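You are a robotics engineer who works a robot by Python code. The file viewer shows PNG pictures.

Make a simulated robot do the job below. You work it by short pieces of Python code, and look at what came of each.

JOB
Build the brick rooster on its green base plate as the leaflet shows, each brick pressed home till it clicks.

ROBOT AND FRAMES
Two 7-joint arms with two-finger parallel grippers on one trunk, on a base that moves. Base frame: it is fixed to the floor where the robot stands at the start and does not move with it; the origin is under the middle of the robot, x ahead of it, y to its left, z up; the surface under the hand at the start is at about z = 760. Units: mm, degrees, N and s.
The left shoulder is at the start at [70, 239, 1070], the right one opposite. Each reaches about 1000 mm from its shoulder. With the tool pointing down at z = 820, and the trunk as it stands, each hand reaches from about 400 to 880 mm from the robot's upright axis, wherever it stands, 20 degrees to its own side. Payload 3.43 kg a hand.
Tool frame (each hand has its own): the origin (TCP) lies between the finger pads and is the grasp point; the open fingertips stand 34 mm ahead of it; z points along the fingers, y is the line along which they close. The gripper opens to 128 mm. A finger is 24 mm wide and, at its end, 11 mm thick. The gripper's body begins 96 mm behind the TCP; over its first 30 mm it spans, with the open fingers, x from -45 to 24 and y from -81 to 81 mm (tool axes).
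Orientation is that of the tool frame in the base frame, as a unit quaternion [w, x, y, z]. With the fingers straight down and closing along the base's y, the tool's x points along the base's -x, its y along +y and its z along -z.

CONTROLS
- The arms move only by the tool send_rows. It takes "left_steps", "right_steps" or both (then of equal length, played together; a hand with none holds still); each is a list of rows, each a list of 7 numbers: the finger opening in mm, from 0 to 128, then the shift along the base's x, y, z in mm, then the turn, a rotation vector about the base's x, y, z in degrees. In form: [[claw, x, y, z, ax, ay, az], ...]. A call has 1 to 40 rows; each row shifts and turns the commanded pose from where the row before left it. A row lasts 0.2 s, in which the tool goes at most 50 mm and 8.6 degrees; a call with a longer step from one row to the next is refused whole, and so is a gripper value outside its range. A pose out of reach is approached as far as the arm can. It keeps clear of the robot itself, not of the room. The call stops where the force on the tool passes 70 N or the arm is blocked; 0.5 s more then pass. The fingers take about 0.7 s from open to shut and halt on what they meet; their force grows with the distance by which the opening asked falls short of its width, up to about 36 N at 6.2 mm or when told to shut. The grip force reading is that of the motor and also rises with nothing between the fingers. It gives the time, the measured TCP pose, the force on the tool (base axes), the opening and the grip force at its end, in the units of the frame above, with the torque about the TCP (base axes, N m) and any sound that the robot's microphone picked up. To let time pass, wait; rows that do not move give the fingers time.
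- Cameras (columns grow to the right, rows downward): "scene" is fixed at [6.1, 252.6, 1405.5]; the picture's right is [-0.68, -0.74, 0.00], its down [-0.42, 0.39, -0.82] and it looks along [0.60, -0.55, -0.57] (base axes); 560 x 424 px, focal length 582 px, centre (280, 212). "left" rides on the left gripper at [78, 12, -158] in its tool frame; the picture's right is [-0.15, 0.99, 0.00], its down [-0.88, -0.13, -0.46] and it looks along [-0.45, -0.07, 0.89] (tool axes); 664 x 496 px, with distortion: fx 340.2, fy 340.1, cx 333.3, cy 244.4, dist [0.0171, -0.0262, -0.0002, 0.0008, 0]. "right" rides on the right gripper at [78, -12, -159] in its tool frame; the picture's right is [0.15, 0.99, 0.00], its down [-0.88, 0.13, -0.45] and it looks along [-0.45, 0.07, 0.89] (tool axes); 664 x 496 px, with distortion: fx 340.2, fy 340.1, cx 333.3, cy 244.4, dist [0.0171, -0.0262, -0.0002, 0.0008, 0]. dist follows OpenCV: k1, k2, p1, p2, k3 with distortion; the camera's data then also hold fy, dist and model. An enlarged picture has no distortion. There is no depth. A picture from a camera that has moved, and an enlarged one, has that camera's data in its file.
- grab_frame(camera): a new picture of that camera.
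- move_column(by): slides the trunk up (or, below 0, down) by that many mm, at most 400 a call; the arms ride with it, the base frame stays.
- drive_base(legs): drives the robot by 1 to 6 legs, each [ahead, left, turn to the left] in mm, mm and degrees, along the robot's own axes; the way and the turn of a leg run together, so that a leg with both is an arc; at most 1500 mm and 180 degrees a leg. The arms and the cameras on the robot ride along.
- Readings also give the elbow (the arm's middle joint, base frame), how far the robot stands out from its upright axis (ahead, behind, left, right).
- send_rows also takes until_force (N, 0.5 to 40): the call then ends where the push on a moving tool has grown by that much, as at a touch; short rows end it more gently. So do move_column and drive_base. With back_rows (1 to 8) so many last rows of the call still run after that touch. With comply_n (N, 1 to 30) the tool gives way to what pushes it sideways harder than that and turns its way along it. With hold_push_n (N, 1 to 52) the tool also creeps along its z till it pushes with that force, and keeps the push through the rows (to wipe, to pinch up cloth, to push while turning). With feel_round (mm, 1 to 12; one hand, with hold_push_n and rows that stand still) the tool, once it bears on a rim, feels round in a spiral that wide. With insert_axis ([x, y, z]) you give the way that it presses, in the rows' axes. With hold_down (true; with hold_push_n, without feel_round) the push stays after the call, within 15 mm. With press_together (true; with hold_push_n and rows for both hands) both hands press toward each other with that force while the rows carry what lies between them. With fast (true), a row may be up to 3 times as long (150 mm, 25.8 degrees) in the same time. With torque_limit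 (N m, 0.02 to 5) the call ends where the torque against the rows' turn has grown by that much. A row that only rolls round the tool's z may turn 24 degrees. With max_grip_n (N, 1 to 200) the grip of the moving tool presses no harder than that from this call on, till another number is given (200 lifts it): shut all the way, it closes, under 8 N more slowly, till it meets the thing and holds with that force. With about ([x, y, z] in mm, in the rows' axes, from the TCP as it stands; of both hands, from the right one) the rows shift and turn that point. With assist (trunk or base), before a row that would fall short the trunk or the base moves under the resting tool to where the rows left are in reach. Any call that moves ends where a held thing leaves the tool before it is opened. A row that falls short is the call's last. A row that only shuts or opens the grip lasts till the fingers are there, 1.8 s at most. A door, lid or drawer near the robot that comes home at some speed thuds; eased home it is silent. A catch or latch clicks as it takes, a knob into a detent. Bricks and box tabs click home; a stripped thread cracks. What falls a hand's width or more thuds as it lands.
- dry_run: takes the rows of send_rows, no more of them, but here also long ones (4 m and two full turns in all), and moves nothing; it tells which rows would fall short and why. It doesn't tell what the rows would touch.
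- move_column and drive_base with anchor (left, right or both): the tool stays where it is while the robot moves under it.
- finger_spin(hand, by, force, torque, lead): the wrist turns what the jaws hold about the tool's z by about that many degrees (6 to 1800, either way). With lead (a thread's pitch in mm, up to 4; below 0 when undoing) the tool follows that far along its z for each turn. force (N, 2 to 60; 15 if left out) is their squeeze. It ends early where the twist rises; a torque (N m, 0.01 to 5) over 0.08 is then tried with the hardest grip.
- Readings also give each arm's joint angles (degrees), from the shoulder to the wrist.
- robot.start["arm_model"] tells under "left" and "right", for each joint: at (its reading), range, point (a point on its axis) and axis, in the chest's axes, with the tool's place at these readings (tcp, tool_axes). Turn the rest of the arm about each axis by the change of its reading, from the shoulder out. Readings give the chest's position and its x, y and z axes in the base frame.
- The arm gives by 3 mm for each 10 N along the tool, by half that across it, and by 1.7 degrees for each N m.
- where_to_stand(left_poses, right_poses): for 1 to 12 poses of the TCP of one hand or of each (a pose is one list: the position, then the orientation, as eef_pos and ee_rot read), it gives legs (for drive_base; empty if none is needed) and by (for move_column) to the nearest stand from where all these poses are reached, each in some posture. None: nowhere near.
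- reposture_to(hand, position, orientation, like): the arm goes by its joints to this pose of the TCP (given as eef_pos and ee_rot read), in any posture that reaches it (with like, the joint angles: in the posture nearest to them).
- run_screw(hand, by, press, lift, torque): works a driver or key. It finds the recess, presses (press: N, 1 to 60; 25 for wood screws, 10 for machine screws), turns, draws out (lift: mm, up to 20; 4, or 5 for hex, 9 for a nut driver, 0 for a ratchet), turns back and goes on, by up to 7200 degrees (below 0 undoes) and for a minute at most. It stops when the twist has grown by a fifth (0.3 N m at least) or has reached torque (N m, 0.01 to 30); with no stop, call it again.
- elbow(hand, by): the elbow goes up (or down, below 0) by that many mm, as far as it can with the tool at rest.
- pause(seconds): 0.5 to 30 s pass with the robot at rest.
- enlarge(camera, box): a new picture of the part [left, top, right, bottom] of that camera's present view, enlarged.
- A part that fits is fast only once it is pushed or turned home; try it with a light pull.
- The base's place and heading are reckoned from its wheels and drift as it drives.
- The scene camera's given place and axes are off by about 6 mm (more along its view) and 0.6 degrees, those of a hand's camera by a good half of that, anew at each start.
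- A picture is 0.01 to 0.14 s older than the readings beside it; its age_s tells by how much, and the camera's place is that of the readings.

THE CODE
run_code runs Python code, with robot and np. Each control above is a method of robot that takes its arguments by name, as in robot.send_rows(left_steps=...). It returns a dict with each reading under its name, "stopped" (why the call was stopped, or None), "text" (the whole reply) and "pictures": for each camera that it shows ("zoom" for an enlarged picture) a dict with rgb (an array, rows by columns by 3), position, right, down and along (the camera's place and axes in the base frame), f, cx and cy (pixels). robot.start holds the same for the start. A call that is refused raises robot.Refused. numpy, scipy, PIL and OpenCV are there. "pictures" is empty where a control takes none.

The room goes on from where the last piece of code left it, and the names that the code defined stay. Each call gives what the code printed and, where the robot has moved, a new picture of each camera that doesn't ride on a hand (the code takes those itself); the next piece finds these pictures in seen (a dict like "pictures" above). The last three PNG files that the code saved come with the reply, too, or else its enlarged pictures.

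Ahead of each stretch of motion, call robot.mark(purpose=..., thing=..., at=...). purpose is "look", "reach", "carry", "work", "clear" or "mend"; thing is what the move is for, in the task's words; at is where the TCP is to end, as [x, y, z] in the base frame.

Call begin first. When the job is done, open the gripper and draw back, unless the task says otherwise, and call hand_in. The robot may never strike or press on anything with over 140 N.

Request:
begin()

```text
The code runs in /workdir/runs/start0.
t: 0.0
left_eef_pos: [597.0, 1.7, 1076.0]
left_ee_rot: [0.0, 0.0, 1.0, 0.001]
left_force: [0.5, 0.4, -0.1]
left_ft_torque: [-0.01, -0.03, 0.01]
left_width: 128.1
left_gripper_force: 0.1
left_joint angles: [105.5, 12.0, -74.8, 82.0, -76.8, 109.8, -105.6]
left_elbow: [475.9, 298.5, 1192.0]
right_eef_pos: [418.9, -432.8, 1029.4]
right_ee_rot: [0.001, 0.0, 1.0, 0.001]
right_force: [-0.7, 0.4, 0.8]
right_ft_torque: [-0.01, -0.05, 0.0]
right_width: 128.1
right_gripper_force: 0.1
right_joint angles: [-4.0, 124.3, 12.8, 120.8, 123.4, -78.9, 32.8]
right_elbow: [118.8, -589.1, 1314.7]
trunk travel left (down, up): [-550.0, 390.0]
robot x, y, heading: [-0.9, 1.2, -0.0]
stands out: [646.0, 299.0, 373.0, 680.0]
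chest position: [4.2, -1.8, 1069.5]
chest axes: [[1.0, 0.0, -0.0035], [0.0, 1.0, 0.0016], [0.0035, -0.0016, 1.0]]
at 0 s; pictures: scene
```

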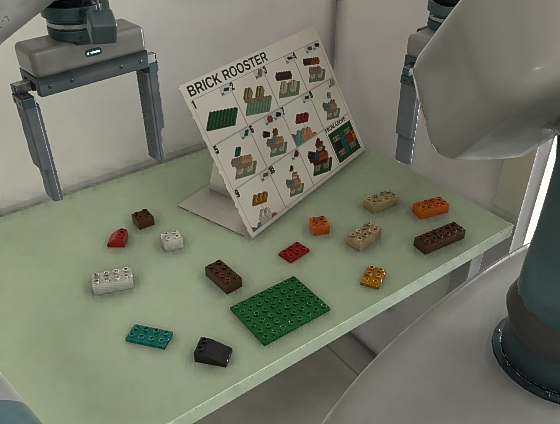

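```python
from PIL import Image
import cv2, json
print({k:v for k,v in robot.start.items() if k not in('pictures','text')})
def save(p,name,scale=1):
    im=Image.fromarray(p['rgb'])
    if scale!=1: im=im.resize((int(im.width*scale),int(im.height*scale)),Image.LANCZOS)
    im.save(name)
r=robot.enlarge(camera='scene',box=[170,20,380,245]); z=r['pictures']['zoom']; print(z['rgb'].shape); save(z,'a.png')
L0=robot.grab_frame(camera='left')['pictures']['left']; save(L0,'b.png')
R0=robot.grab_frame(camera='right')['pictures']['right']; save(R0,'c.png')
print({k:v for k,v in L0.items() if k!='rgb'})
```

```text
{'stopped': None, 't': 0.0, 'left_eef_pos': [597.0, 1.7, 1076.0], 'left_ee_rot': [0.0, 0.0, 1.0, 0.001], 'left_force': [0.5, 0.4, -0.1], 'left_ft_torque': [-0.01, -0.03, 0.01], 'left_width': 128.1, 'left_gripper_force': 0.1, 'left_joint angles': [105.5, 12.0, -74.8, 82.0, -76.8, 109.8, -105.6], 'left_elbow': [475.9, 298.5, 1192.0], 'right_eef_pos': [418.9, -432.8, 1029.4], 'right_ee_rot': [0.001, 0.0, 1.0, 0.001], 'right_force': [-0.7, 0.4, 0.8], 'right_ft_torque': [-0.01, -0.05, 0.0], 'right_width': 128.1, 'right_gripper_force': 0.1, 'right_joint angles': [-4.0, 124.3, 12.8, 120.8, 123.4, -78.9, 32.8], 'right_elbow': [118.8, -589.1, 1314.7], 'trunk travel left (down, up)': [-550.0, 390.0], 'robot x, y, heading': [-0.9, 1.2, -0.0], 'stands out': [646.0, 299.0, 373.0, 680.0], 'chest position': [4.2, -1.8, 1069.5], 'chest axes': [[1.0, 0.0, -0.0035], [0.0, 1.0, 0.0016], [0.0035, -0.0016, 1.0]], 'arm_model': {'left': {'at': [105.55, 12.01, -74.83, 82.03, -76.78, 109.76, -105.59], 'range': [[-66.0, 170.0], [-23.0, 147.0], [-147.0, 147.0], [2.0, 144.0], [-164.0, 164.0], [-115.0, 115.0], [-172.0, 172.0]], 'point': [[66.3, 165.0, 0.3], [66.3, 241.2, 0.2], [187.3, 267.9, 34.3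], [473.6, 299.7, 123.8], [530.5, 213.1, 167.8], [588.1, 5.8, 246.0], [588.4, 5.7, 191.0]], 'axis': [[0.0, -1.0, 0.0016], [-0.2714, 0.0015, 0.9625], [-0.9414, -0.2084, -0.2651], [0.3143, -0.2574, -0.9138], [-0.2515, 0.9056, -0.3416], [0.963, 0.2694, 0.0051], [-0.0059, 0.0022, 1.0]], 'slides': [False, False, False, False, False, False, False], 'tcp': [589.5, 5.3, 10.0], 'tool_axes': [[-1.0, -0.0007, -0.0059], [-0.0006, 1.0, -0.0022], [0.0059, -0.0022, -1.0]]}, 'right': {'at': [-4.0, 124.34, 12.78, 120.85, 123.42, -78.88, 32.77], 'range': [[-66.0, 170.0], [-23.0, 147.0], [-147.0, 147.0], [2.0, 144.0], [-164.0, 164.0], [-115.0, 115.0], [-172.0, 172.0]], 'point': [[66.3, -161.6, 0.9], [66.3, -237.7, 1.0], [71.1, -343.7, 73.5], [114.4, -587.0, 246.5], [221.0, -550.9, 244.0], [410.2, -429.5, 200.8], [410.6, -429.6, 145.9]], 'axis': [[0.0, -1.0, 0.0016], [-0.9978, 0.0001, 0.0662], [0.0374, -0.8248, 0.5642], [-0.1674, 0.5514, 0.8173], [0.8266, 0.5302, -0.1884], [0.5406, -0.8413, 0.0044], [0.0061, -0.0013, -1.0]], 'slides': [False, False, False, False, False, False, False], 'tcp': [411.7, -429.8, -35.1], 'tool_axes': [[-1.0, 0.0008, -0.0061], [0.0008, 1.0, -0.0013], [0.0061, -0.0013, -1.0]]}}}
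(424, 560, 3)
{'position': array([ 520.6,   13.4, 1233.2]), 'right': array([ 1.444e-01,  9.895e-01, -1.000e-04]), 'down': array([ 0.8806, -0.1284,  0.4562]), 'along': array([ 0.4513, -0.0659, -0.8898]), 'f': 340.2, 'cx': 333.3, 'cy': 244.4, 'fy': 340.1, 'dist': array([ 0.0171, -0.0262, -0.0002,  0.0008,  0.    ]), 'model': 'radial', 'age_s': 0.045}
at 0 s; pictures: a.png, b.png, c.png
```

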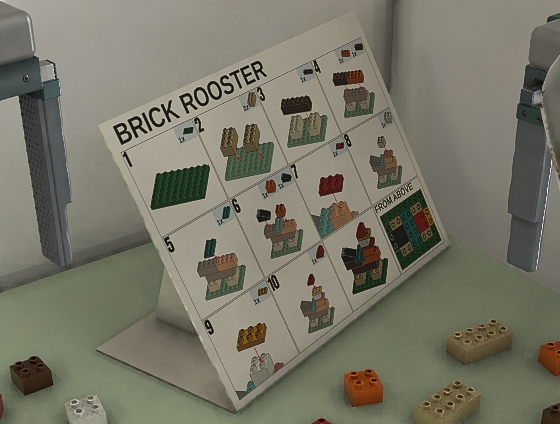

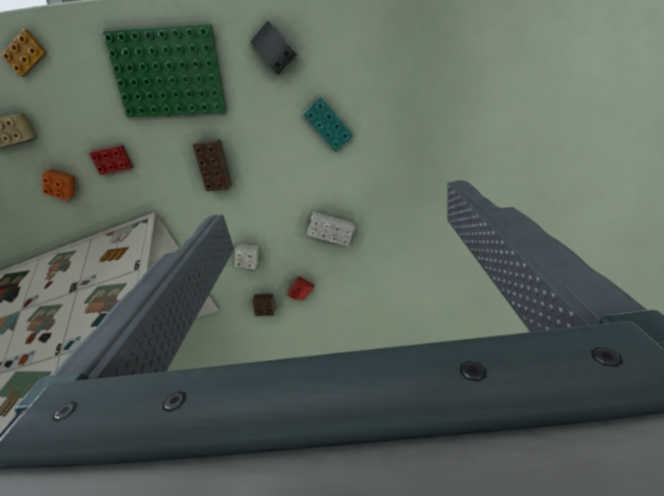

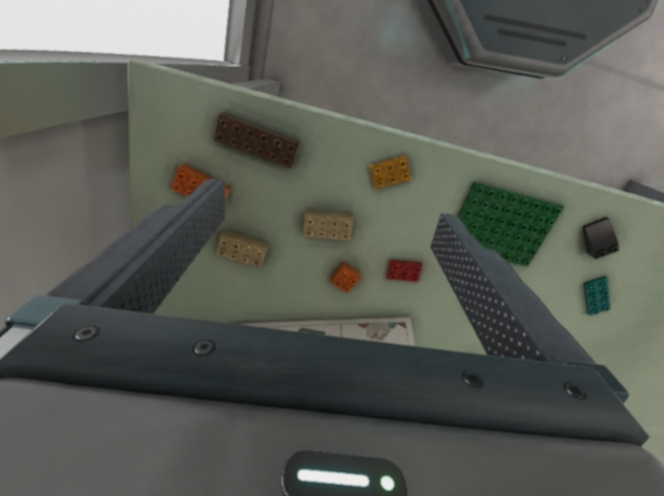

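```python
def zoom(cam,box):
    return robot.enlarge(camera=cam,box=[int(b) for b in box])['pictures']['zoom']
def zc(cam,cx,cy,w):
    ar = 424/560 if cam=='scene' else 496/664
    return zoom(cam,[cx-w/2,cy-w*ar/2,cx+w/2,cy+w*ar/2])
save(zc('scene',238,102,92),'a.png',2)
save(zc('scene',302,72,92),'b.png',2)
save(zc('scene',258,152,92),'c.png',2)
```

```text
at 0 s; pictures: a.png, b.png, c.png
```

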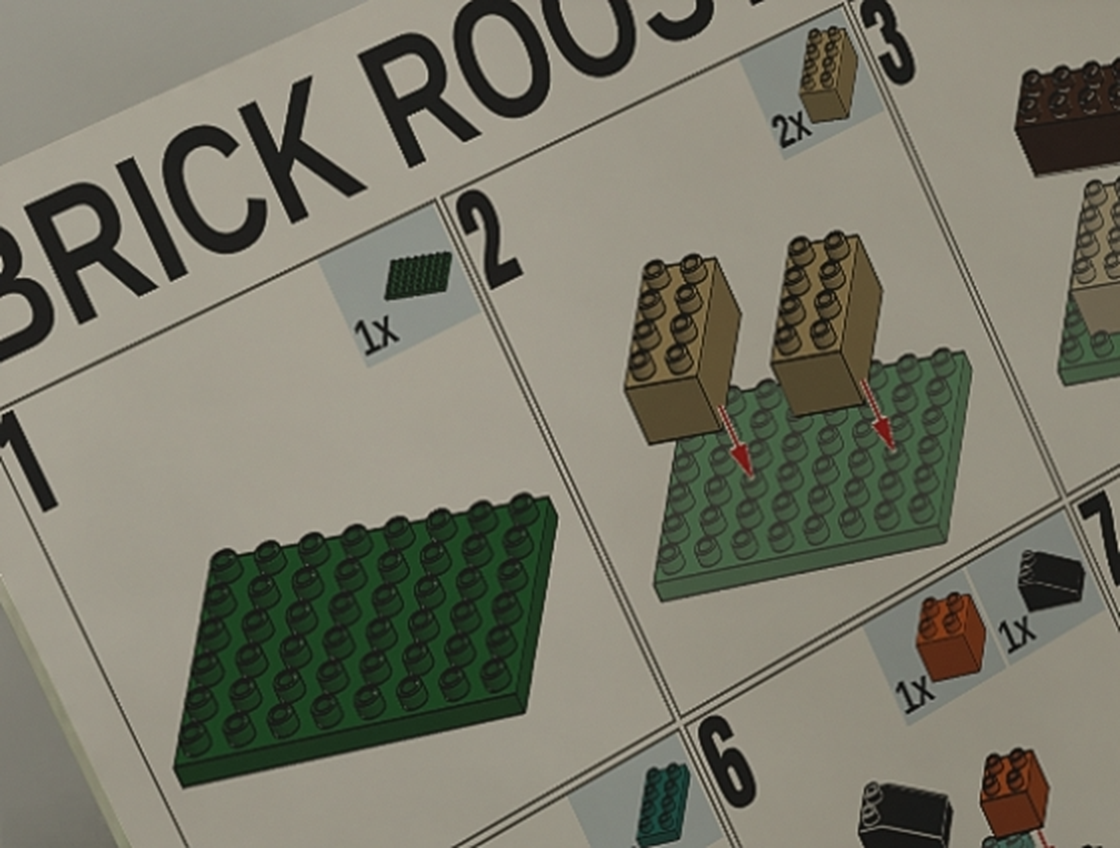

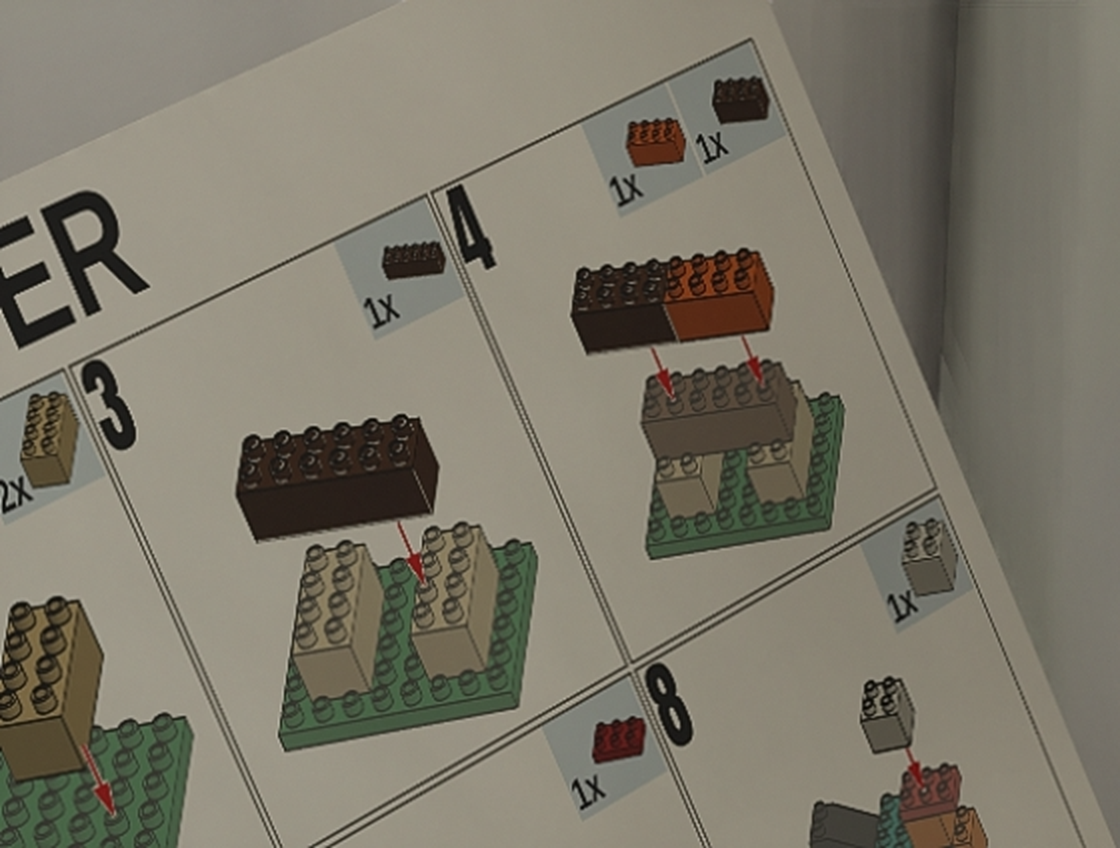

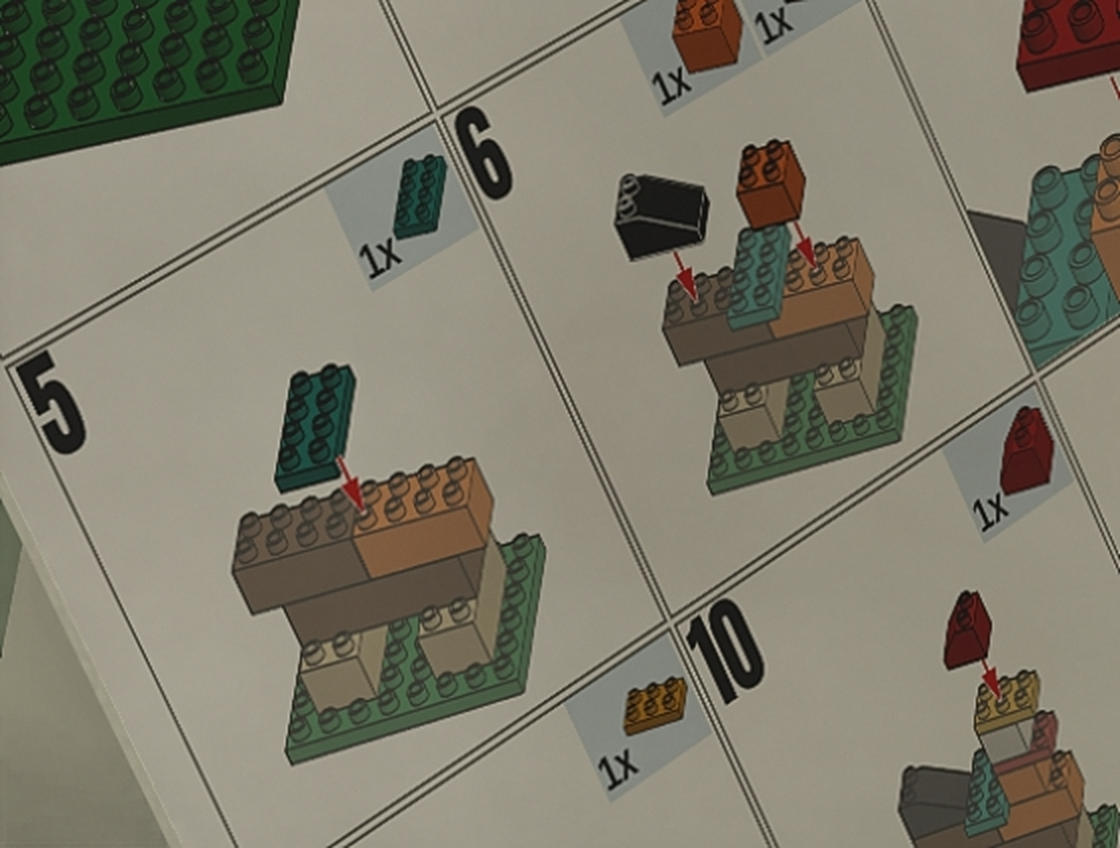

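```python
save(zc('scene',316,116,92),'a.png',2)
save(zc('scene',276,196,92),'b.png',2)
save(zc('scene',332,152,92),'c.png',2)
```

```text
at 0 s; pictures: a.png, b.png, c.png
```

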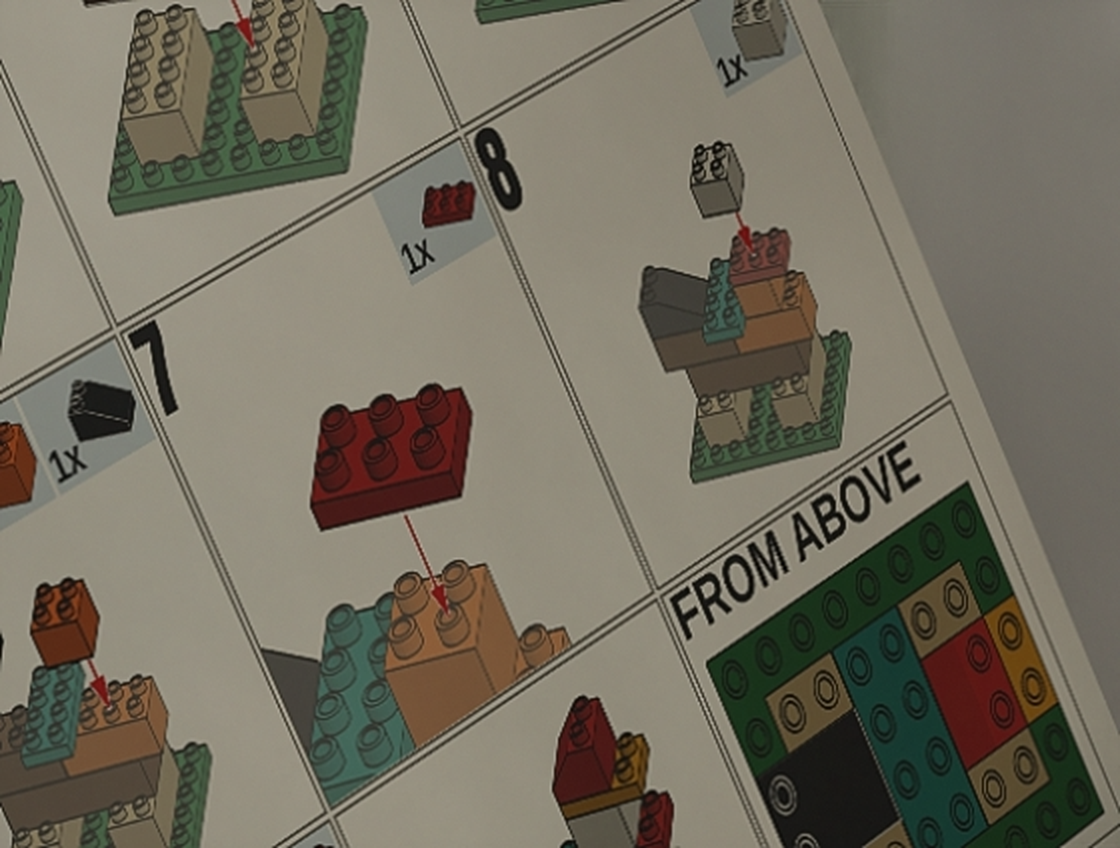

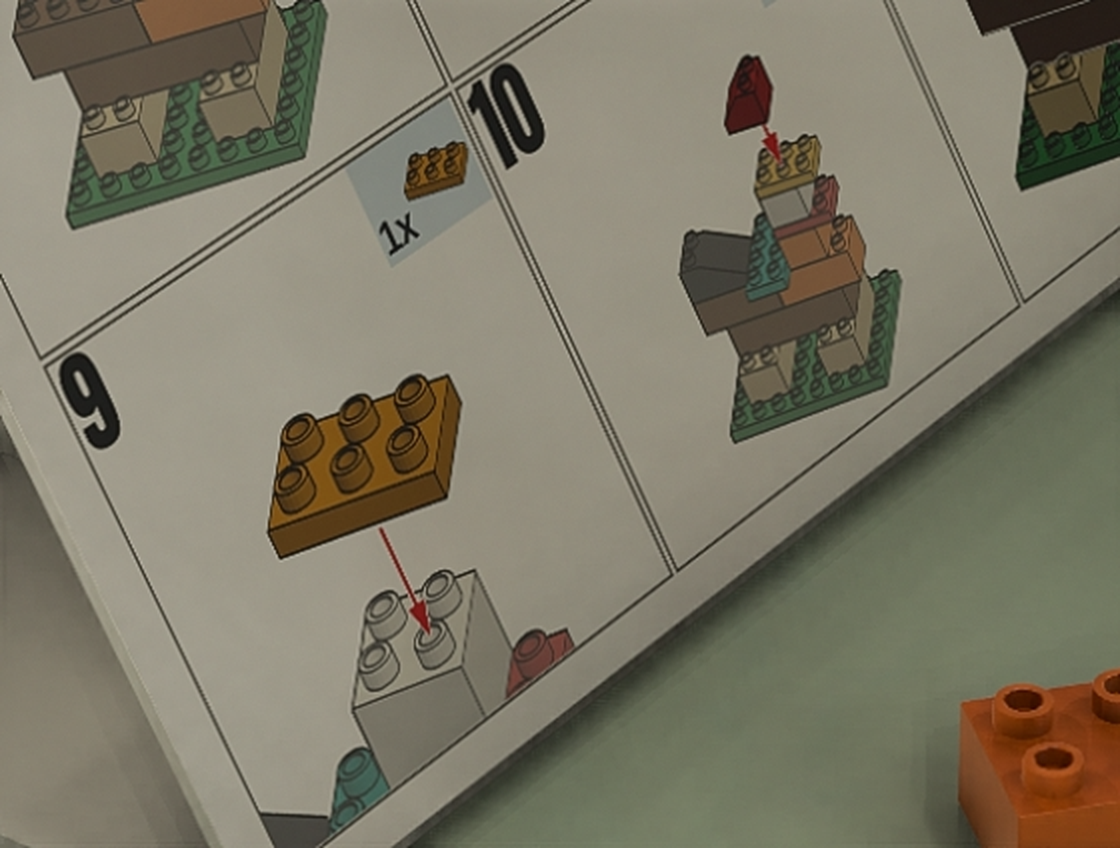

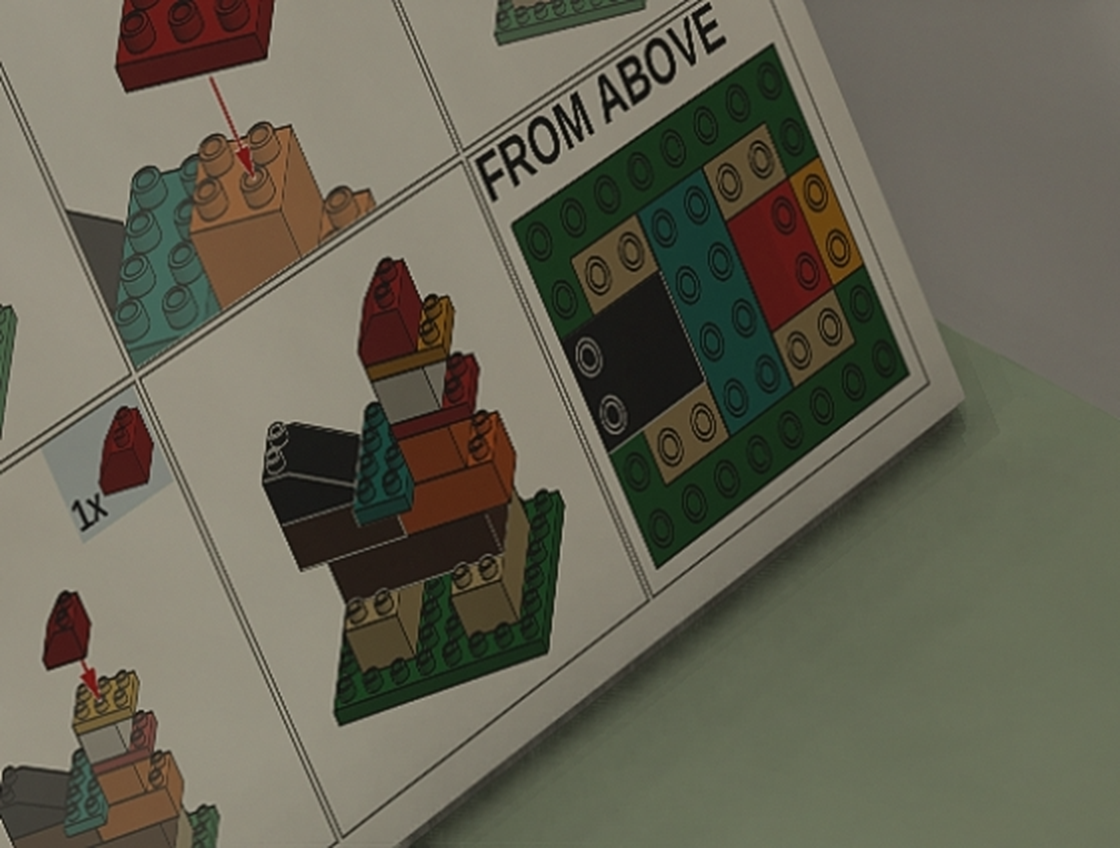

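```python
S0=robot.grab_frame(camera='scene')['pictures']['scene']
print({k:v for k,v in S0.items() if k!='rgb'})
zz=zc('scene',300,150,92); print({k:v for k,v in zz.items() if k!='rgb'})
def Rm(p): return np.array([p['right'],p['down'],p['along']])
def proj(p,P):
    P=np.atleast_2d(np.array(P,float)); c=(P-p['position'])@Rm(p).T
    x=c[:,0]/c[:,2]; y=c[:,1]/c[:,2]
    if 'dist' in p and p['dist'] is not None:
        k1,k2,p1,p2,k3=p['dist']; r2=x*x+y*y; g=1+k1*r2+k2*r2*r2+k3*r2**3
        x,y=x*g+2*p1*x*y+p2*(r2+2*x*x), y*g+p1*(r2+2*y*y)+2*p2*x*y
    return np.stack([p['f']*x+p['cx'],p.get('fy',p['f'])*y+p['cy']],1)
def ray(p,uv):
    uv=np.atleast_2d(np.array(uv,float))
    K=np.array([[p['f'],0,p['cx']],[0,p.get('fy',p['f']),p['cy']],[0,0,1]])
    d=np.array(p['dist']) if 'dist' in p and p['dist'] is not None else np.zeros(5)
    n=cv2.undistortPoints(uv.reshape(-1,1,2),K,d).reshape(-1,2)
    v=np.c_[n,np.ones(len(n))]@Rm(p)
    return v/np.linalg.norm(v,axis=1,keepdims=True)
def hit(p,uv,z):
    v=ray(p,uv); t=(z-p['position'][2])/v[:,2]
    return p['position']+v*t[:,None]
# mosaic of scene at 6x
def mosaic(cam,base,box,s=6):
    W=int((box[2]-box[0])*s);H=int((box[3]-box[1])*s)
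    out=np.zeros((H,W,3),np.uint8)
    fw,fh=(560,424) if cam=='scene' else (664,496)
    tw,th=fw/s,fh/s
    for y0 in np.arange(box[1],box[3],th*0.8):
        for x0 in np.arange(box[0],box[2],tw*0.8):
            x0=min(x0,fw-tw-1);y1=min(y0,fh-th-1)
            z=zoom(cam,[x0,y1,x0+tw,y1+th])
            gx,gy=np.meshgrid(np.arange(W),np.arange(H))
            uv=np.stack([box[0]+(gx.ravel()+.5)/s-.5,box[1]+(gy.ravel()+.5)/s-.5],1)
            m=(uv[:,0]>x0-3)&(uv[:,0]<x0+tw+3)&(uv[:,1]>y1-3)&(uv[:,1]<y1+th+3)
            P=base['position']+ray(base,uv[m])*500
            q=np.full((len(uv),2),-10.,np.float32); q[m]=proj(z,P)
            q=q.reshape(H,W,2)
            w=cv2.remap(z['rgb'],q[...,0],q[...,1],cv2.INTER_LINEAR)
            ok=(q[...,0]>3)&(q[...,0]<fw-4)&(q[...,1]>3)&(q[...,1]<fh-4)
            out[ok]=w[ok]
    return out
box=[170,20,380,245]
M=mosaic('scene',S0,box)
src=(np.array([[180,86],[317,26],[366,152],[253,238]],np.float32)-box[:2])*6
dst=np.array([[0,0],[1800,0],[1800,1400],[0,1400]],np.float32)+20
Hm=cv2.getPerspectiveTransform(src.astype(np.float32),dst)
LF=cv2.warpPerspective(M,Hm,(1840,1440),flags=cv2.INTER_CUBIC)
LF=np.clip(LF*1.5,0,255).astype(np.uint8)
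Image.fromarray(LF).save('a.png')
```

```text
{'position': array([   6.1,  252.6, 1405.5]), 'right': array([-0.676 , -0.7369,  0.    ]), 'down': array([-0.4225,  0.3876, -0.8193]), 'along': array([ 0.6037, -0.5539, -0.5734]), 'f': 582.5, 'cx': 280.0, 'cy': 212.0, 'age_s': 0.044}
{'position': array([   6.1,  252.6, 1405.5]), 'right': array([-0.676 , -0.7369,  0.    ]), 'down': array([-0.4225,  0.3876, -0.8193]), 'along': array([ 0.6037, -0.5539, -0.5734]), 'f': 3545.4, 'cx': 158.3, 'cy': 592.4, 'age_s': 0.044}
at 0 s; pictures: a.png
```

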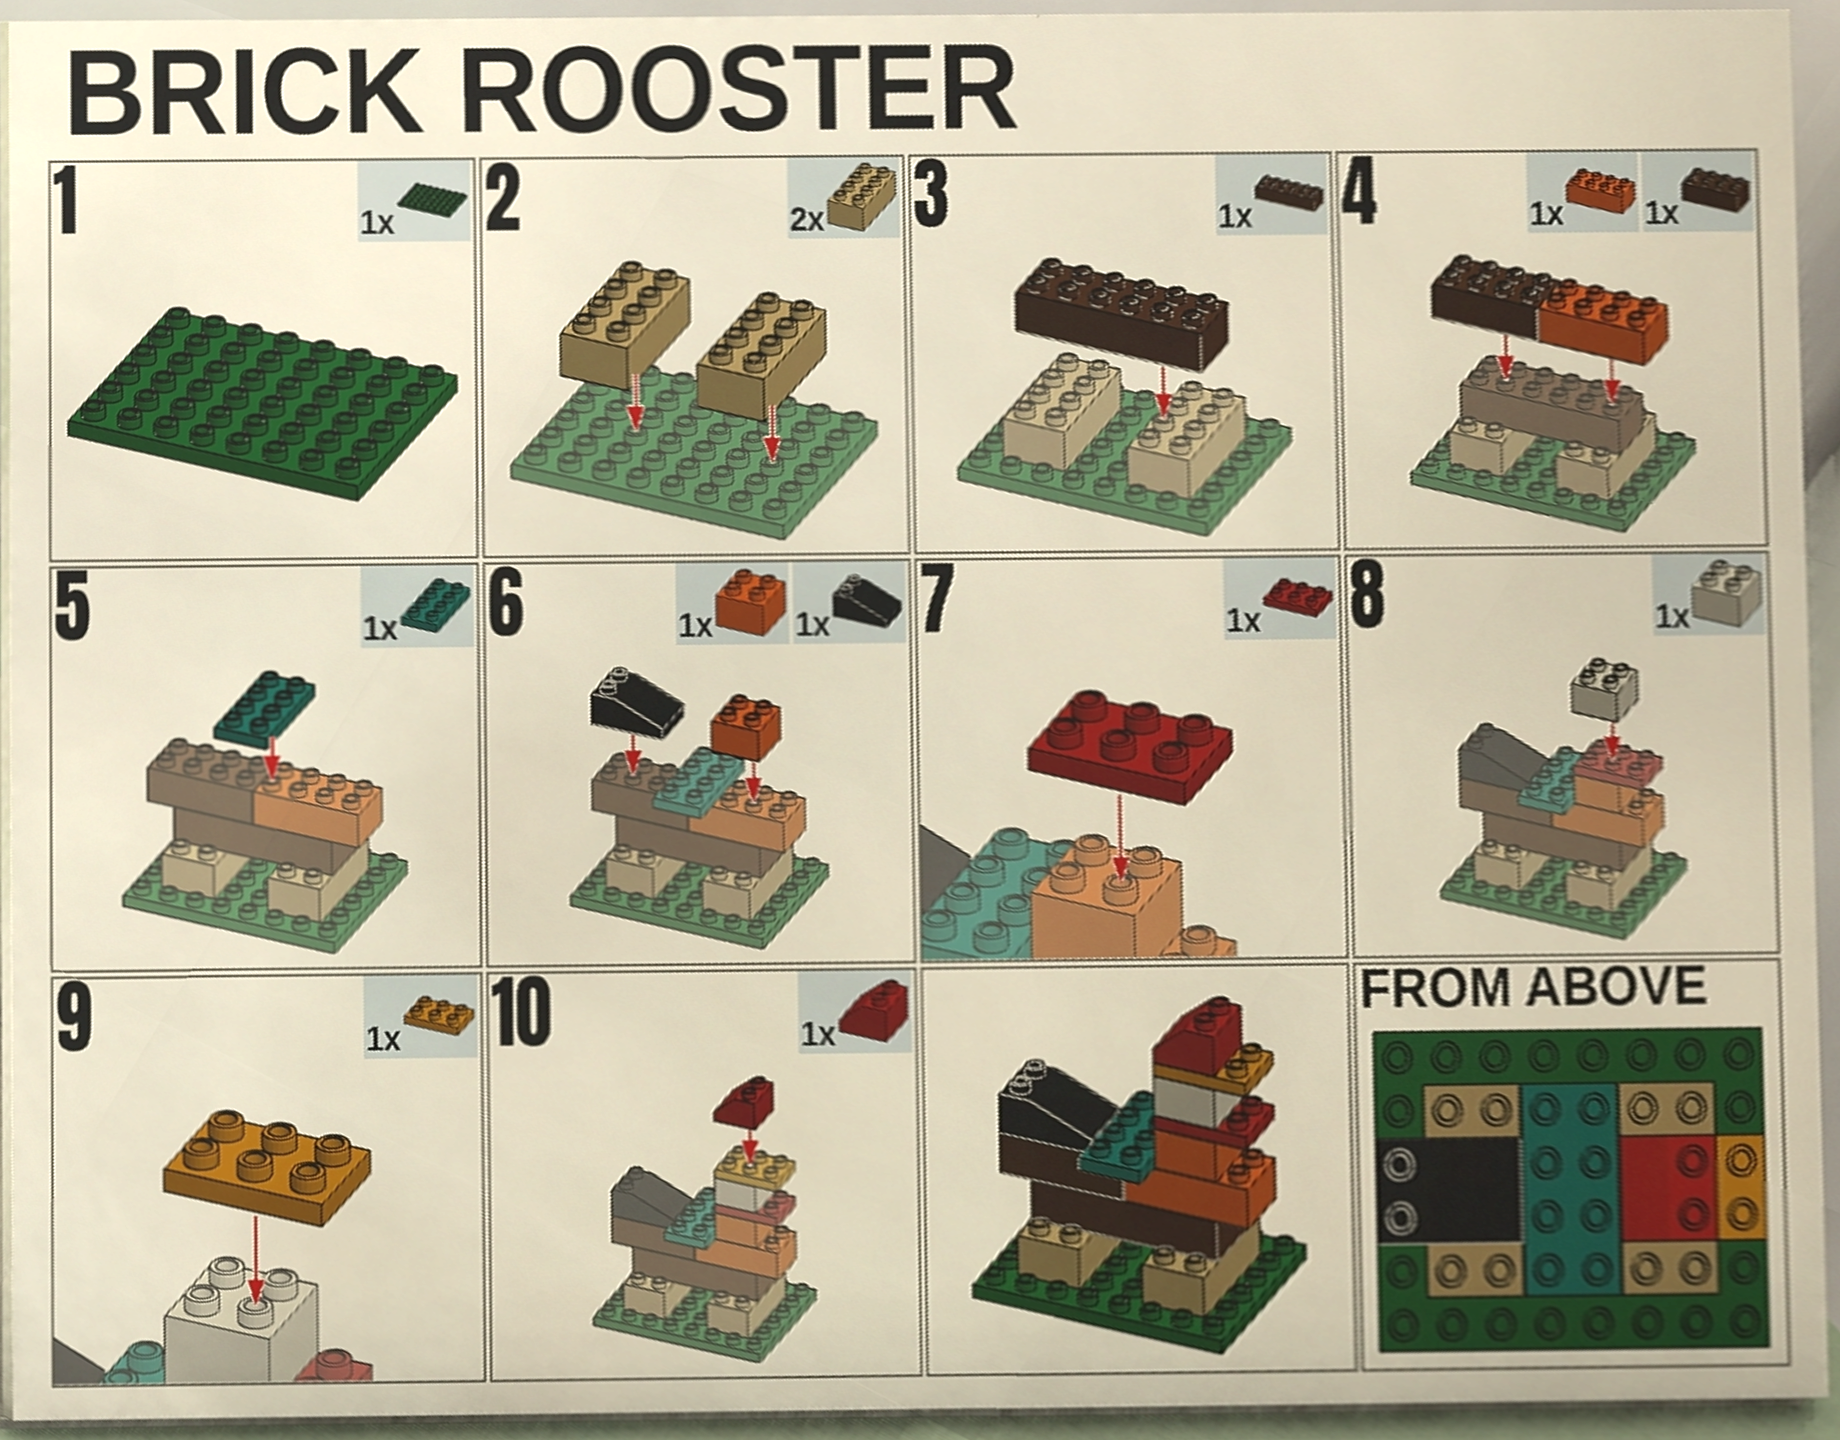

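```python
Ms=mosaic('scene',S0,[80,180,480,380],s=4); Image.fromarray(Ms).save('a.png')
Ml=mosaic('left',L0,[0,0,370,330],s=4); Image.fromarray(Ml).save('b.png')
Mr=mosaic('right',R0,[160,100,630,330],s=4); Image.fromarray(Mr).save('c.png')
```

```text
at 0 s; pictures: a.png, b.png, c.png
```

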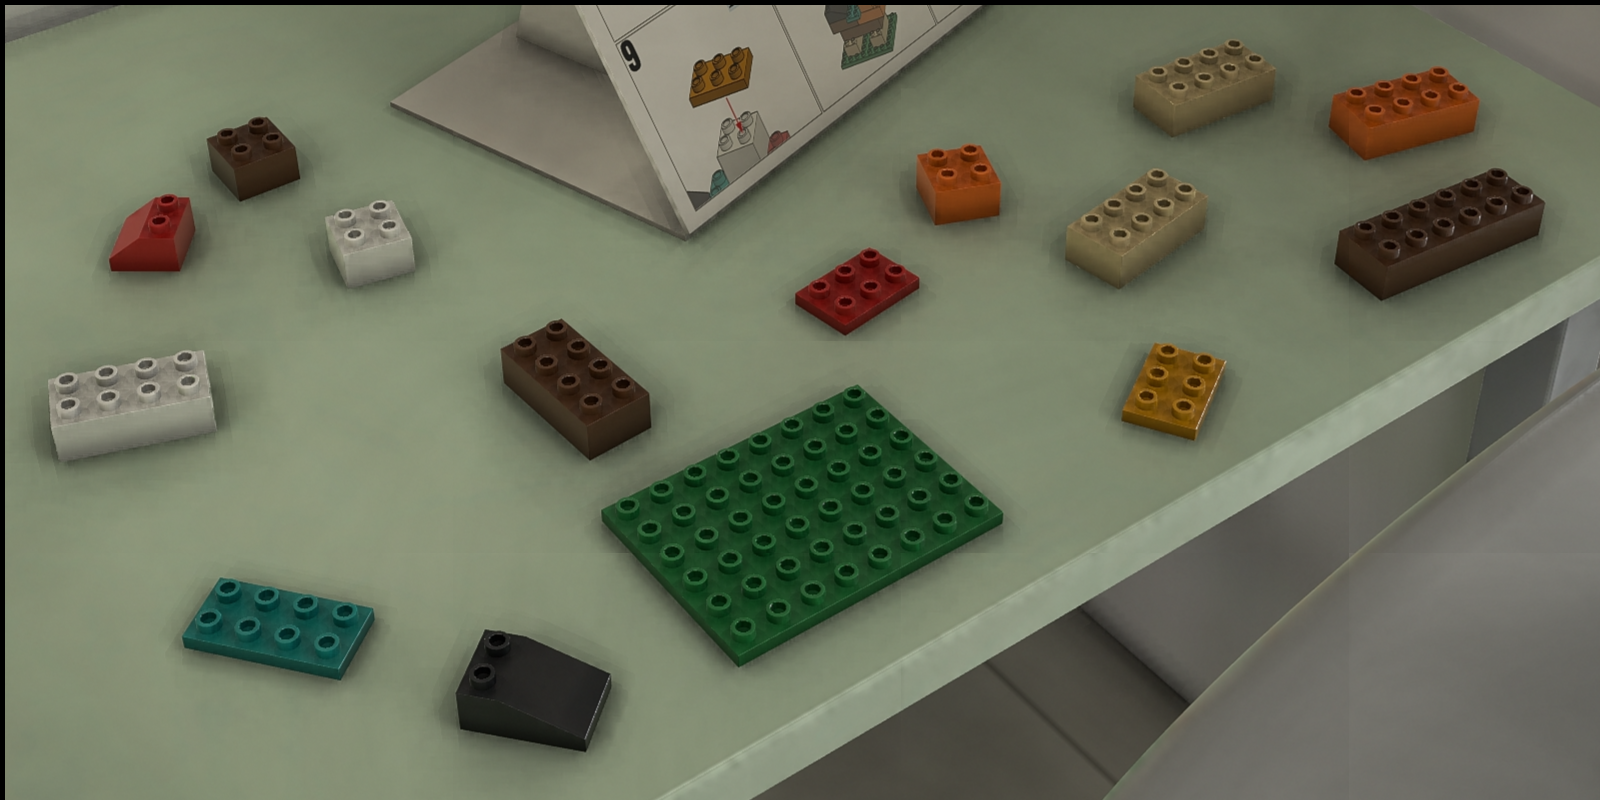

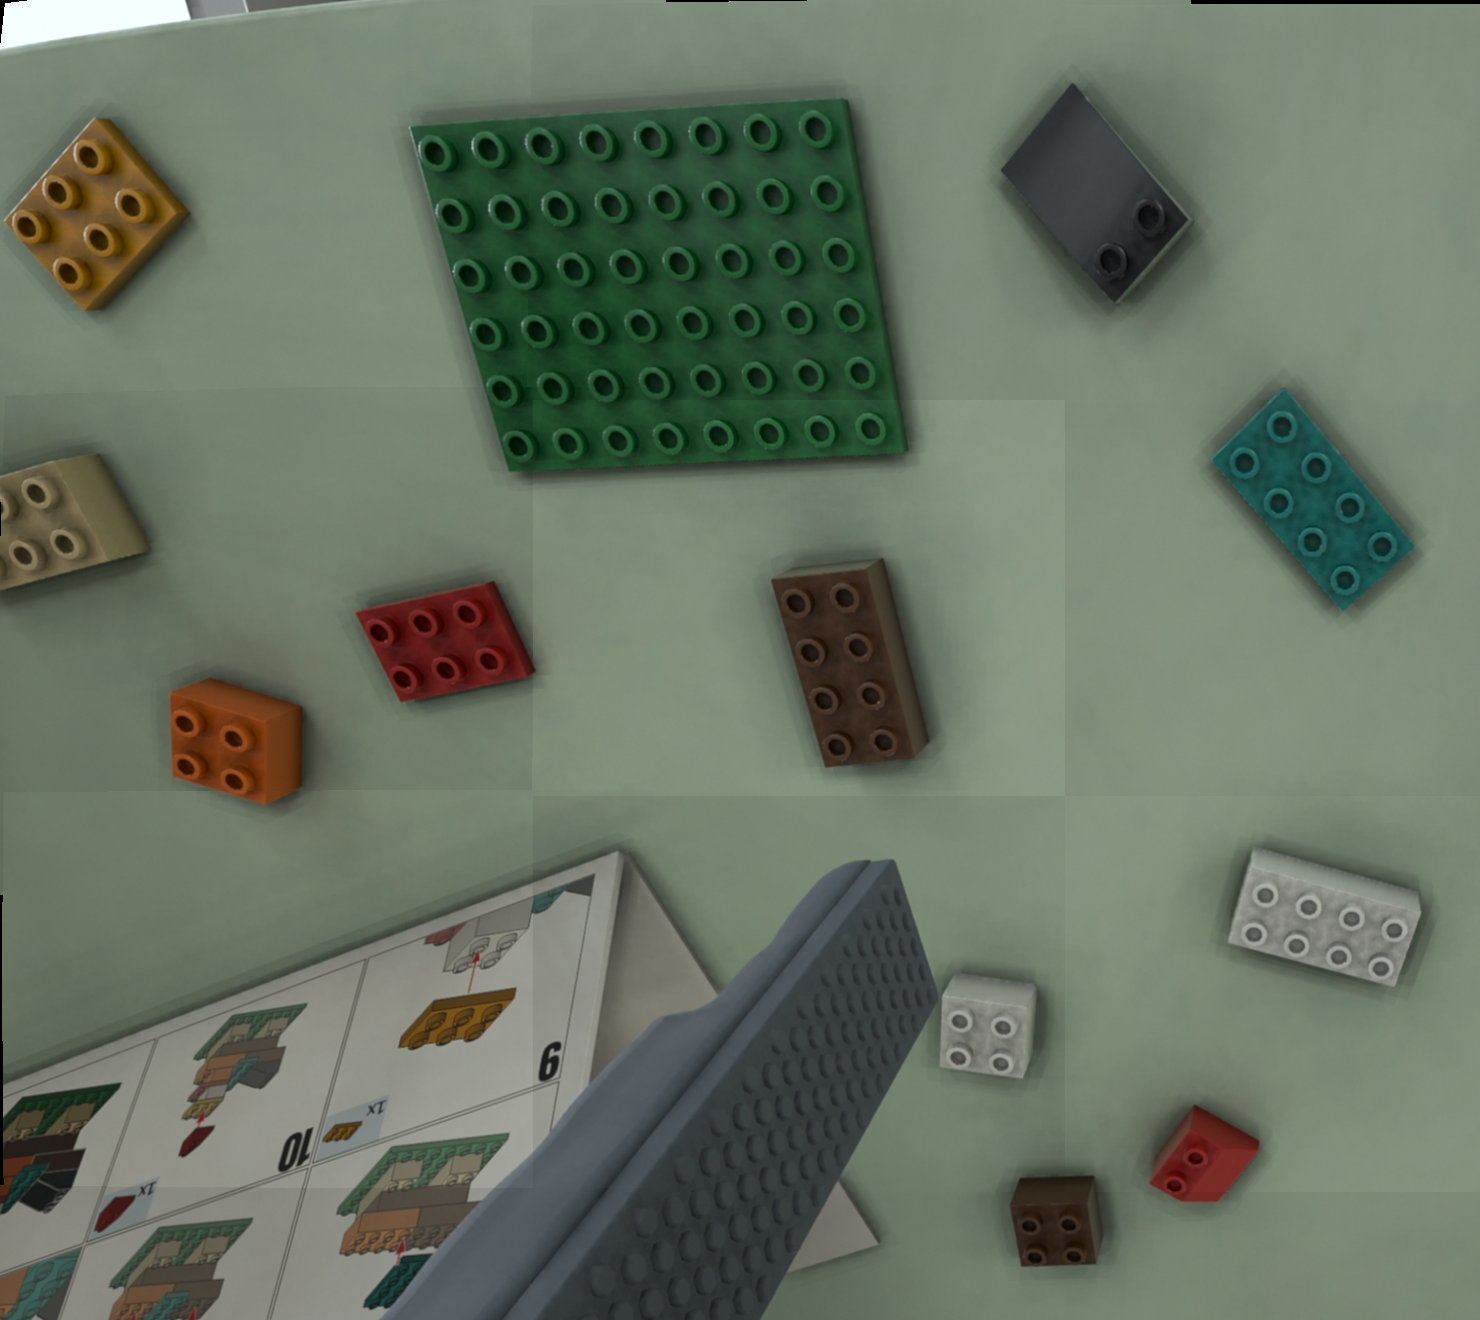

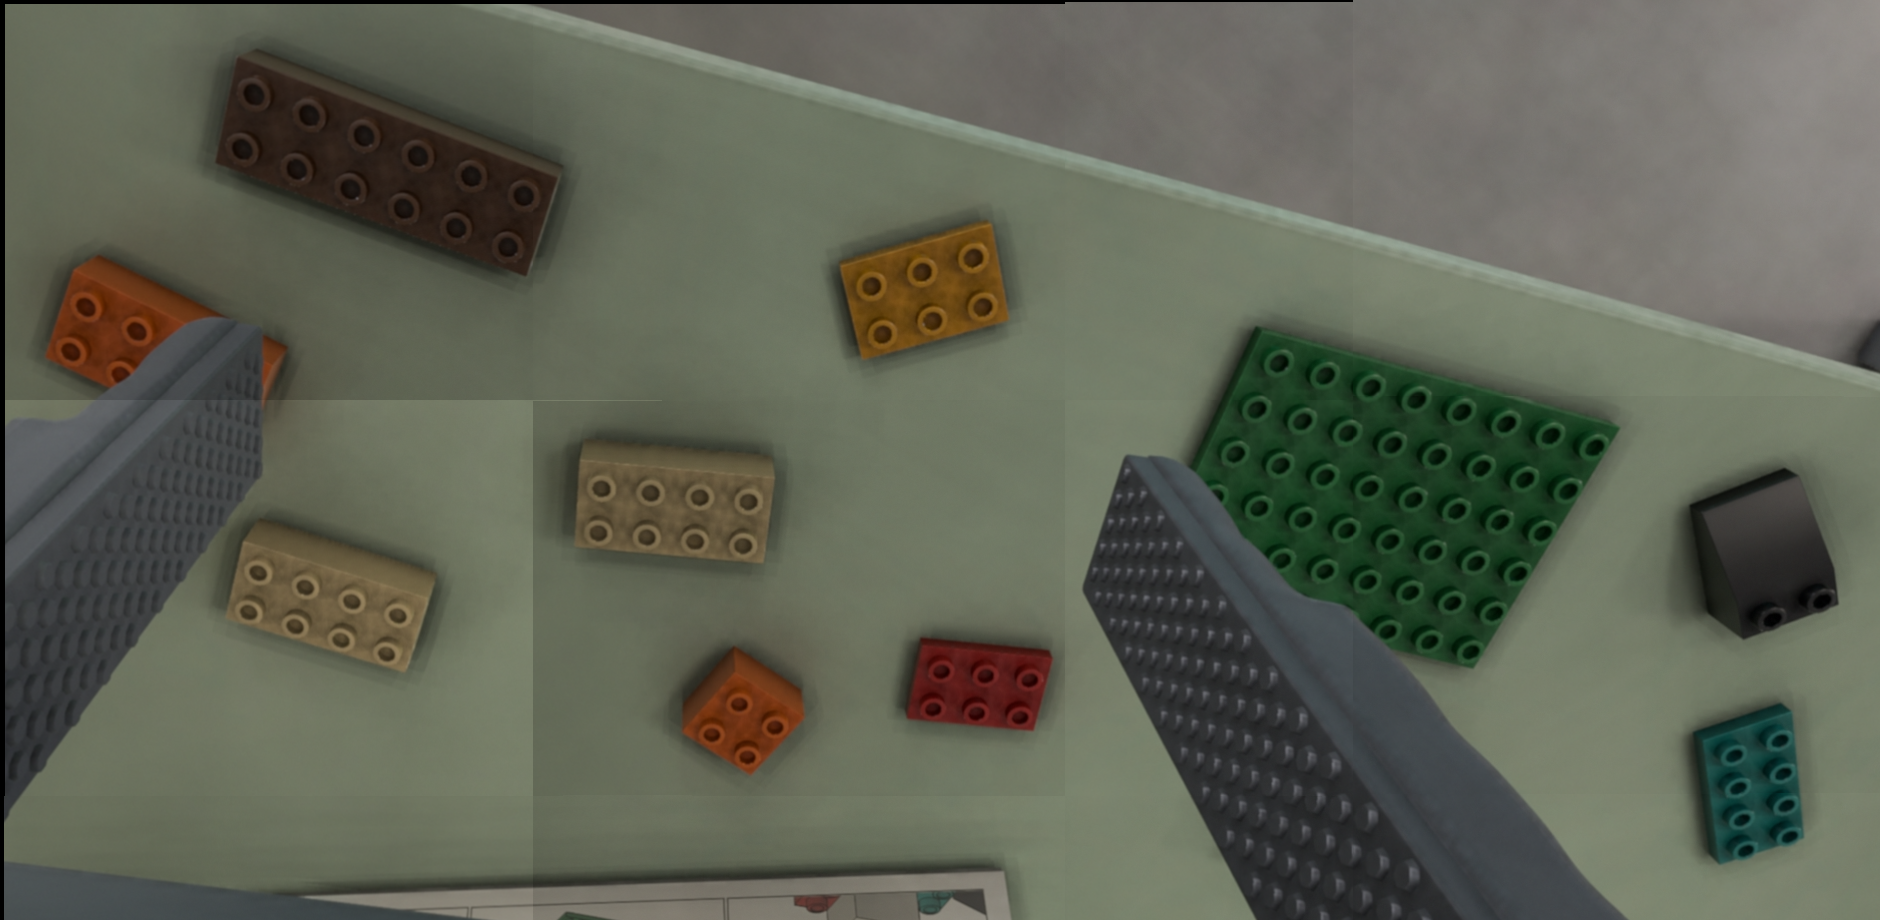

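```python
from scipy.optimize import least_squares
from scipy.spatial.transform import Rotation as Rot
def uvS(p): return (np.array(p,float)+.5)/4-.5+[80,180]
def uvL(p): return (np.array(p,float)+.5)/4-.5+[0,0]
def uvR(p): return (np.array(p,float)+.5)/4-.5+[160,100]
# stud (i along the long axis u, j across v), v = z x u
obs={
'plate':dict(n=(8,6),h='g',S={(0,0):(743,627),(0,5):(627,506),(7,5):(854,394),(7,0):(976,501)},L={(7,0):(435,154),(0,0):(815,129),(0,5):(870,429),(7,5):(519,446)},R={(7,0):(1278,362),(0,0):(1594,445),(0,5):(1468,651),(7,2):(1234,453)}),
'yellow':dict(n=(3,2),h='p',S={(0,0):(1183,406),(2,0):(1204,359),(0,1):(1146,396),(2,1):(1167,351)},R={(0,0):(973,257),(2,0):(871,286),(0,1):(983,306),(2,1):(882,333)},L={(0,0):(90,156),(2,0):(28,227),(0,1):(132,204),(2,1):(68,273)}),
'redp':dict(n=(3,2),h='p',S={(0,0):(845,302),(2,0):(895,271),(0,1):(819,287),(2,1):(869,256)},R={(0,0):(1029,679),(2,0):(940,671),(0,1):(1020,716),(2,1):(932,708)},L={(0,0):(467,613),(2,0):(380,632),(0,1):(489,660),(2,1):(402,678)}),
'or22':dict(n=(2,2),h='b',S={(0,0):(947,174),(1,0):(980,169),(0,1):(937,154),(1,1):(970,150)},R={(0,0):(774,726),(1,0):(739,704),(0,1):(747,756),(1,1):(711,734)},L={(0,0):(234,738),(1,0):(185,722),(0,1):(235,780),(1,1):(187,766)}),
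'tanA':dict(n=(4,2),h='b',S={(0,0):(1120,233),(3,0):(1184,189),(0,1):(1091,219),(3,1):(1157,174)},R={(0,0):(748,501),(3,0):(601,488),(0,1):(743,545),(3,1):(598,532)},L={(0,0):(36,493),(0,1):(65,544)}),
'tanB':dict(n=(4,2),h='b',S={(0,0):(1179,87),(3,0):(1254,59),(0,1):(1158,71),(3,1):(1233,44)},R={(0,0):(397,615),(3,0):(258,572),(0,1):(386,652),(3,1):(248,611)}),
'or24':dict(n=(4,2),h='b',S={(0,0):(1375,109),(3,0):(1458,88),(0,1):(1356,93),(3,1):(1439,72)},R={(3,0):(86,306),(2,0):(137,330),(3,1):(71,351)}),
'br26':dict(n=(6,2),h='b',S={(0,0):(1389,246),(5,0):(1521,190),(0,1):(1365,227),(5,1):(1497,174)},R={(0,0):(523,195),(5,0):(253,93),(0,1):(508,246),(5,1):(242,148)}),
'br24':dict(n=(4,2),h='b',S={(0,0):(622,384),(3,0):(556,327),(0,1):(591,401),(3,1):(525,343)},L={(0,0):(796,602),(3,0):(836,747),(0,1):(844,597),(3,1):(883,742)}),
'teal':dict(n=(4,2),h='p',S={(0,0):(345,611),(3,0):(228,588),(0,1):(326,642),(3,1):(208,618)},L={(0,0):(1244,463),(3,0):(1345,580),(0,1):(1281,426),(3,1):(1382,546)},R={(0,0):(1731,754),(3,0):(1743,850),(0,1):(1778,739),(3,1):(1787,835)}),
'black':dict(n=(3,2),h='b',S={(0,1):(497,641),(0,0):(482,674)},L={(0,1):(1111,260),(0,0):(1150,216)},R={(0,1):(1770,617),(0,0):(1820,599)}),
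'wh22':dict(n=(2,2),h='b',S={(0,0):(354,235),(1,0):(389,226),(0,1):(345,215),(1,1):(379,206)},L={(0,0):(1003,1027),(1,0):(960,1021),(0,1):(1001,1063),(1,1):(958,1057)}),
'reds':dict(n=(2,2),h='b',S={(1,0):(158,221),(1,1):(168,200)},L={(1,0):(1195,1158),(1,1):(1174,1185)}),
'wh24':dict(n=(4,2),h='b',S={(0,0):(68,405),(3,0):(188,381),(0,1):(66,380),(3,1):(185,357)},L={(0,0):(1394,930),(3,0):(1265,895),(0,1):(1381,968),(3,1):(1254,933)}),
'br22':dict(n=(2,2),h='b',S={(0,0):(241,149),(1,0):(272,137),(0,1):(227,133),(1,1):(258,122)},L={(0,0):(1069,1224),(1,0):(1029,1226),(0,1):(1074,1255),(1,1):(1034,1256)}),
}
cams0={'S':(S0,uvS),'L':(L0,uvL),'R':(R0,uvR)}
def adj(p,d):
    q=dict(p); Rr=Rot.from_rotvec(np.radians(d[3:6])).as_matrix()
    q['position']=p['position']+d[:3]
    for k in('right','down','along'): q[k]=Rr@p[k]
    return q
def studxy(pose,n,ij,pitch=16.):
    ij=np.atleast_2d(np.array(ij,float)); a=np.radians(pose[2]); u=np.array([np.cos(a),np.sin(a)]); v=np.array([-u[1],u[0]])
    return np.array(pose[:2])+np.outer((ij[:,0]-(n[0]-1)/2)*pitch,u)+np.outer((ij[:,1]-(n[1]-1)/2)*pitch,v)
names=list(obs); x0=[]
for nme in names:
    o=obs[nme]; ij=list(o['S']); P=hit(S0,uvS([o['S'][k] for k in ij]),775)[:,:2]
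    best=min((least_squares(lambda x:(studxy(x,o['n'],ij)-P).ravel(),[*P.mean(0),a]) for a in(0,90,180,-90)),key=lambda r:r.cost)
    x0+=list(best.x)
def res(x,split=False):
    pitch,zg,zp,zb=x[:4]; cd=x[4:22].reshape(3,6); ps=x[22:].reshape(-1,3); out=[];dd={}
    for ci,c in enumerate('SLR'):
        cam=adj(cams0[c][0],cd[ci])
        for k,nme in enumerate(names):
            o=obs[nme]
            if c not in o: continue
            ij=list(o[c]); xy=studxy(ps[k],o['n'],ij,pitch); z={'g':zg,'p':zp,'b':zb}[o['h']]
            e=(proj(cam,np.c_[xy,np.full(len(xy),z)])-cams0[c][1]([o[c][q] for q in ij])).ravel()/0.2
            out+=list(e); dd[c+nme]=np.abs(e).max().round(1)
        s=(1,.55,.55)[ci]
        out+=list(cd[ci,:3]/(4*s))+list(cd[ci,3:]/(.4*s))
    return dd if split else np.array(out)
sol=least_squares(res,np.r_[16,770,770,783,np.zeros(18),x0])
x=sol.x; print(x[:4].round(2)); print(x[4:22].reshape(3,6).round(2)); print(res(x,True))
for k,nme in enumerate(names): print(nme,x[22+3*k:25+3*k].round(1))
cov=np.linalg.inv(sol.jac.T@sol.jac); print(np.sqrt(np.diag(cov))[:25].round(2))
```

```text
[ 15.85 775.29 775.33 787.98]
[[-7.3   1.78  7.61  0.04 -0.52  0.31]
 [ 0.4  -3.37 -5.15 -0.15 -0.09 -0.38]
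 [ 1.81  2.83  2.85 -0.18 -0.19  0.19]]
{'Splate': np.float64(0.7), 'Syellow': np.float64(0.9), 'Sredp': np.float64(1.4), 'Sor22': np.float64(0.6), 'StanA': np.float64(1.1), 'StanB': np.float64(0.9), 'Sor24': np.float64(1.1), 'Sbr26': np.float64(1.5), 'Sbr24': np.float64(1.1), 'Steal': np.float64(0.8), 'Sblack': np.float64(0.3), 'Swh22': np.float64(0.6), 'Sreds': np.float64(0.5), 'Swh24': np.float64(0.7), 'Sbr22': np.float64(0.7), 'Lplate': np.float64(0.9), 'Lyellow': np.float64(1.4), 'Lredp': np.float64(1.1), 'Lor22': np.float64(1.0), 'LtanA': np.float64(0.9), 'Lbr24': np.float64(0.8), 'Lteal': np.float64(0.8), 'Lblack': np.float64(1.0), 'Lwh22': np.float64(0.5), 'Lreds': np.float64(0.6), 'Lwh24': np.float64(1.0), 'Lbr22': np.float64(1.0), 'Rplate': np.float64(1.9), 'Ryellow': np.float64(0.8), 'Rredp': np.float64(1.0), 'Ror22': np.float64(0.9), 'RtanA': np.float64(0.5), 'RtanB': np.float64(0.9), 'Ror24': np.float64(0.5), 'Rbr26': np.float64(0.7), 'Rteal': np.float64(1.2), 'Rblack': np.float64(0.9)}
plate [ 495.1 -190.3  263.8]
yellow [ 445.1 -355.   294.6]
redp [ 583.4 -303.6  272.5]
or22 [ 603.3 -386.6 -118.1]
tanA [ 525.4 -422.8  -86.9]
tanB [ 578.2 -534.1  258.9]
or24 [ 498.2 -587.5  250.4]
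br26 [ 429.8 -520.3  258. ]
br24 [ 610.2 -167.7   -2.7]
teal [583.3  -7.3  32.9]
black [ 489.5  -56.  -145.7]
wh22 [ 751.3 -159.8  251.9]
reds [ 825.6  -90.7 -134.3]
wh24 [ 725.5  -26.3 -115.2]
br22 [ 845.1 -156.3  -96.6]
[0.07 2.59 2.6  2.55 2.5  2.55 1.81 0.04 0.05 0.13 1.7  1.69 1.51 0.09
 0.08 0.13 1.66 1.97 1.54 0.04 0.1  0.13 1.63 1.52 0.14]
at 0 s; pictures: none, as the robot has not moved
```

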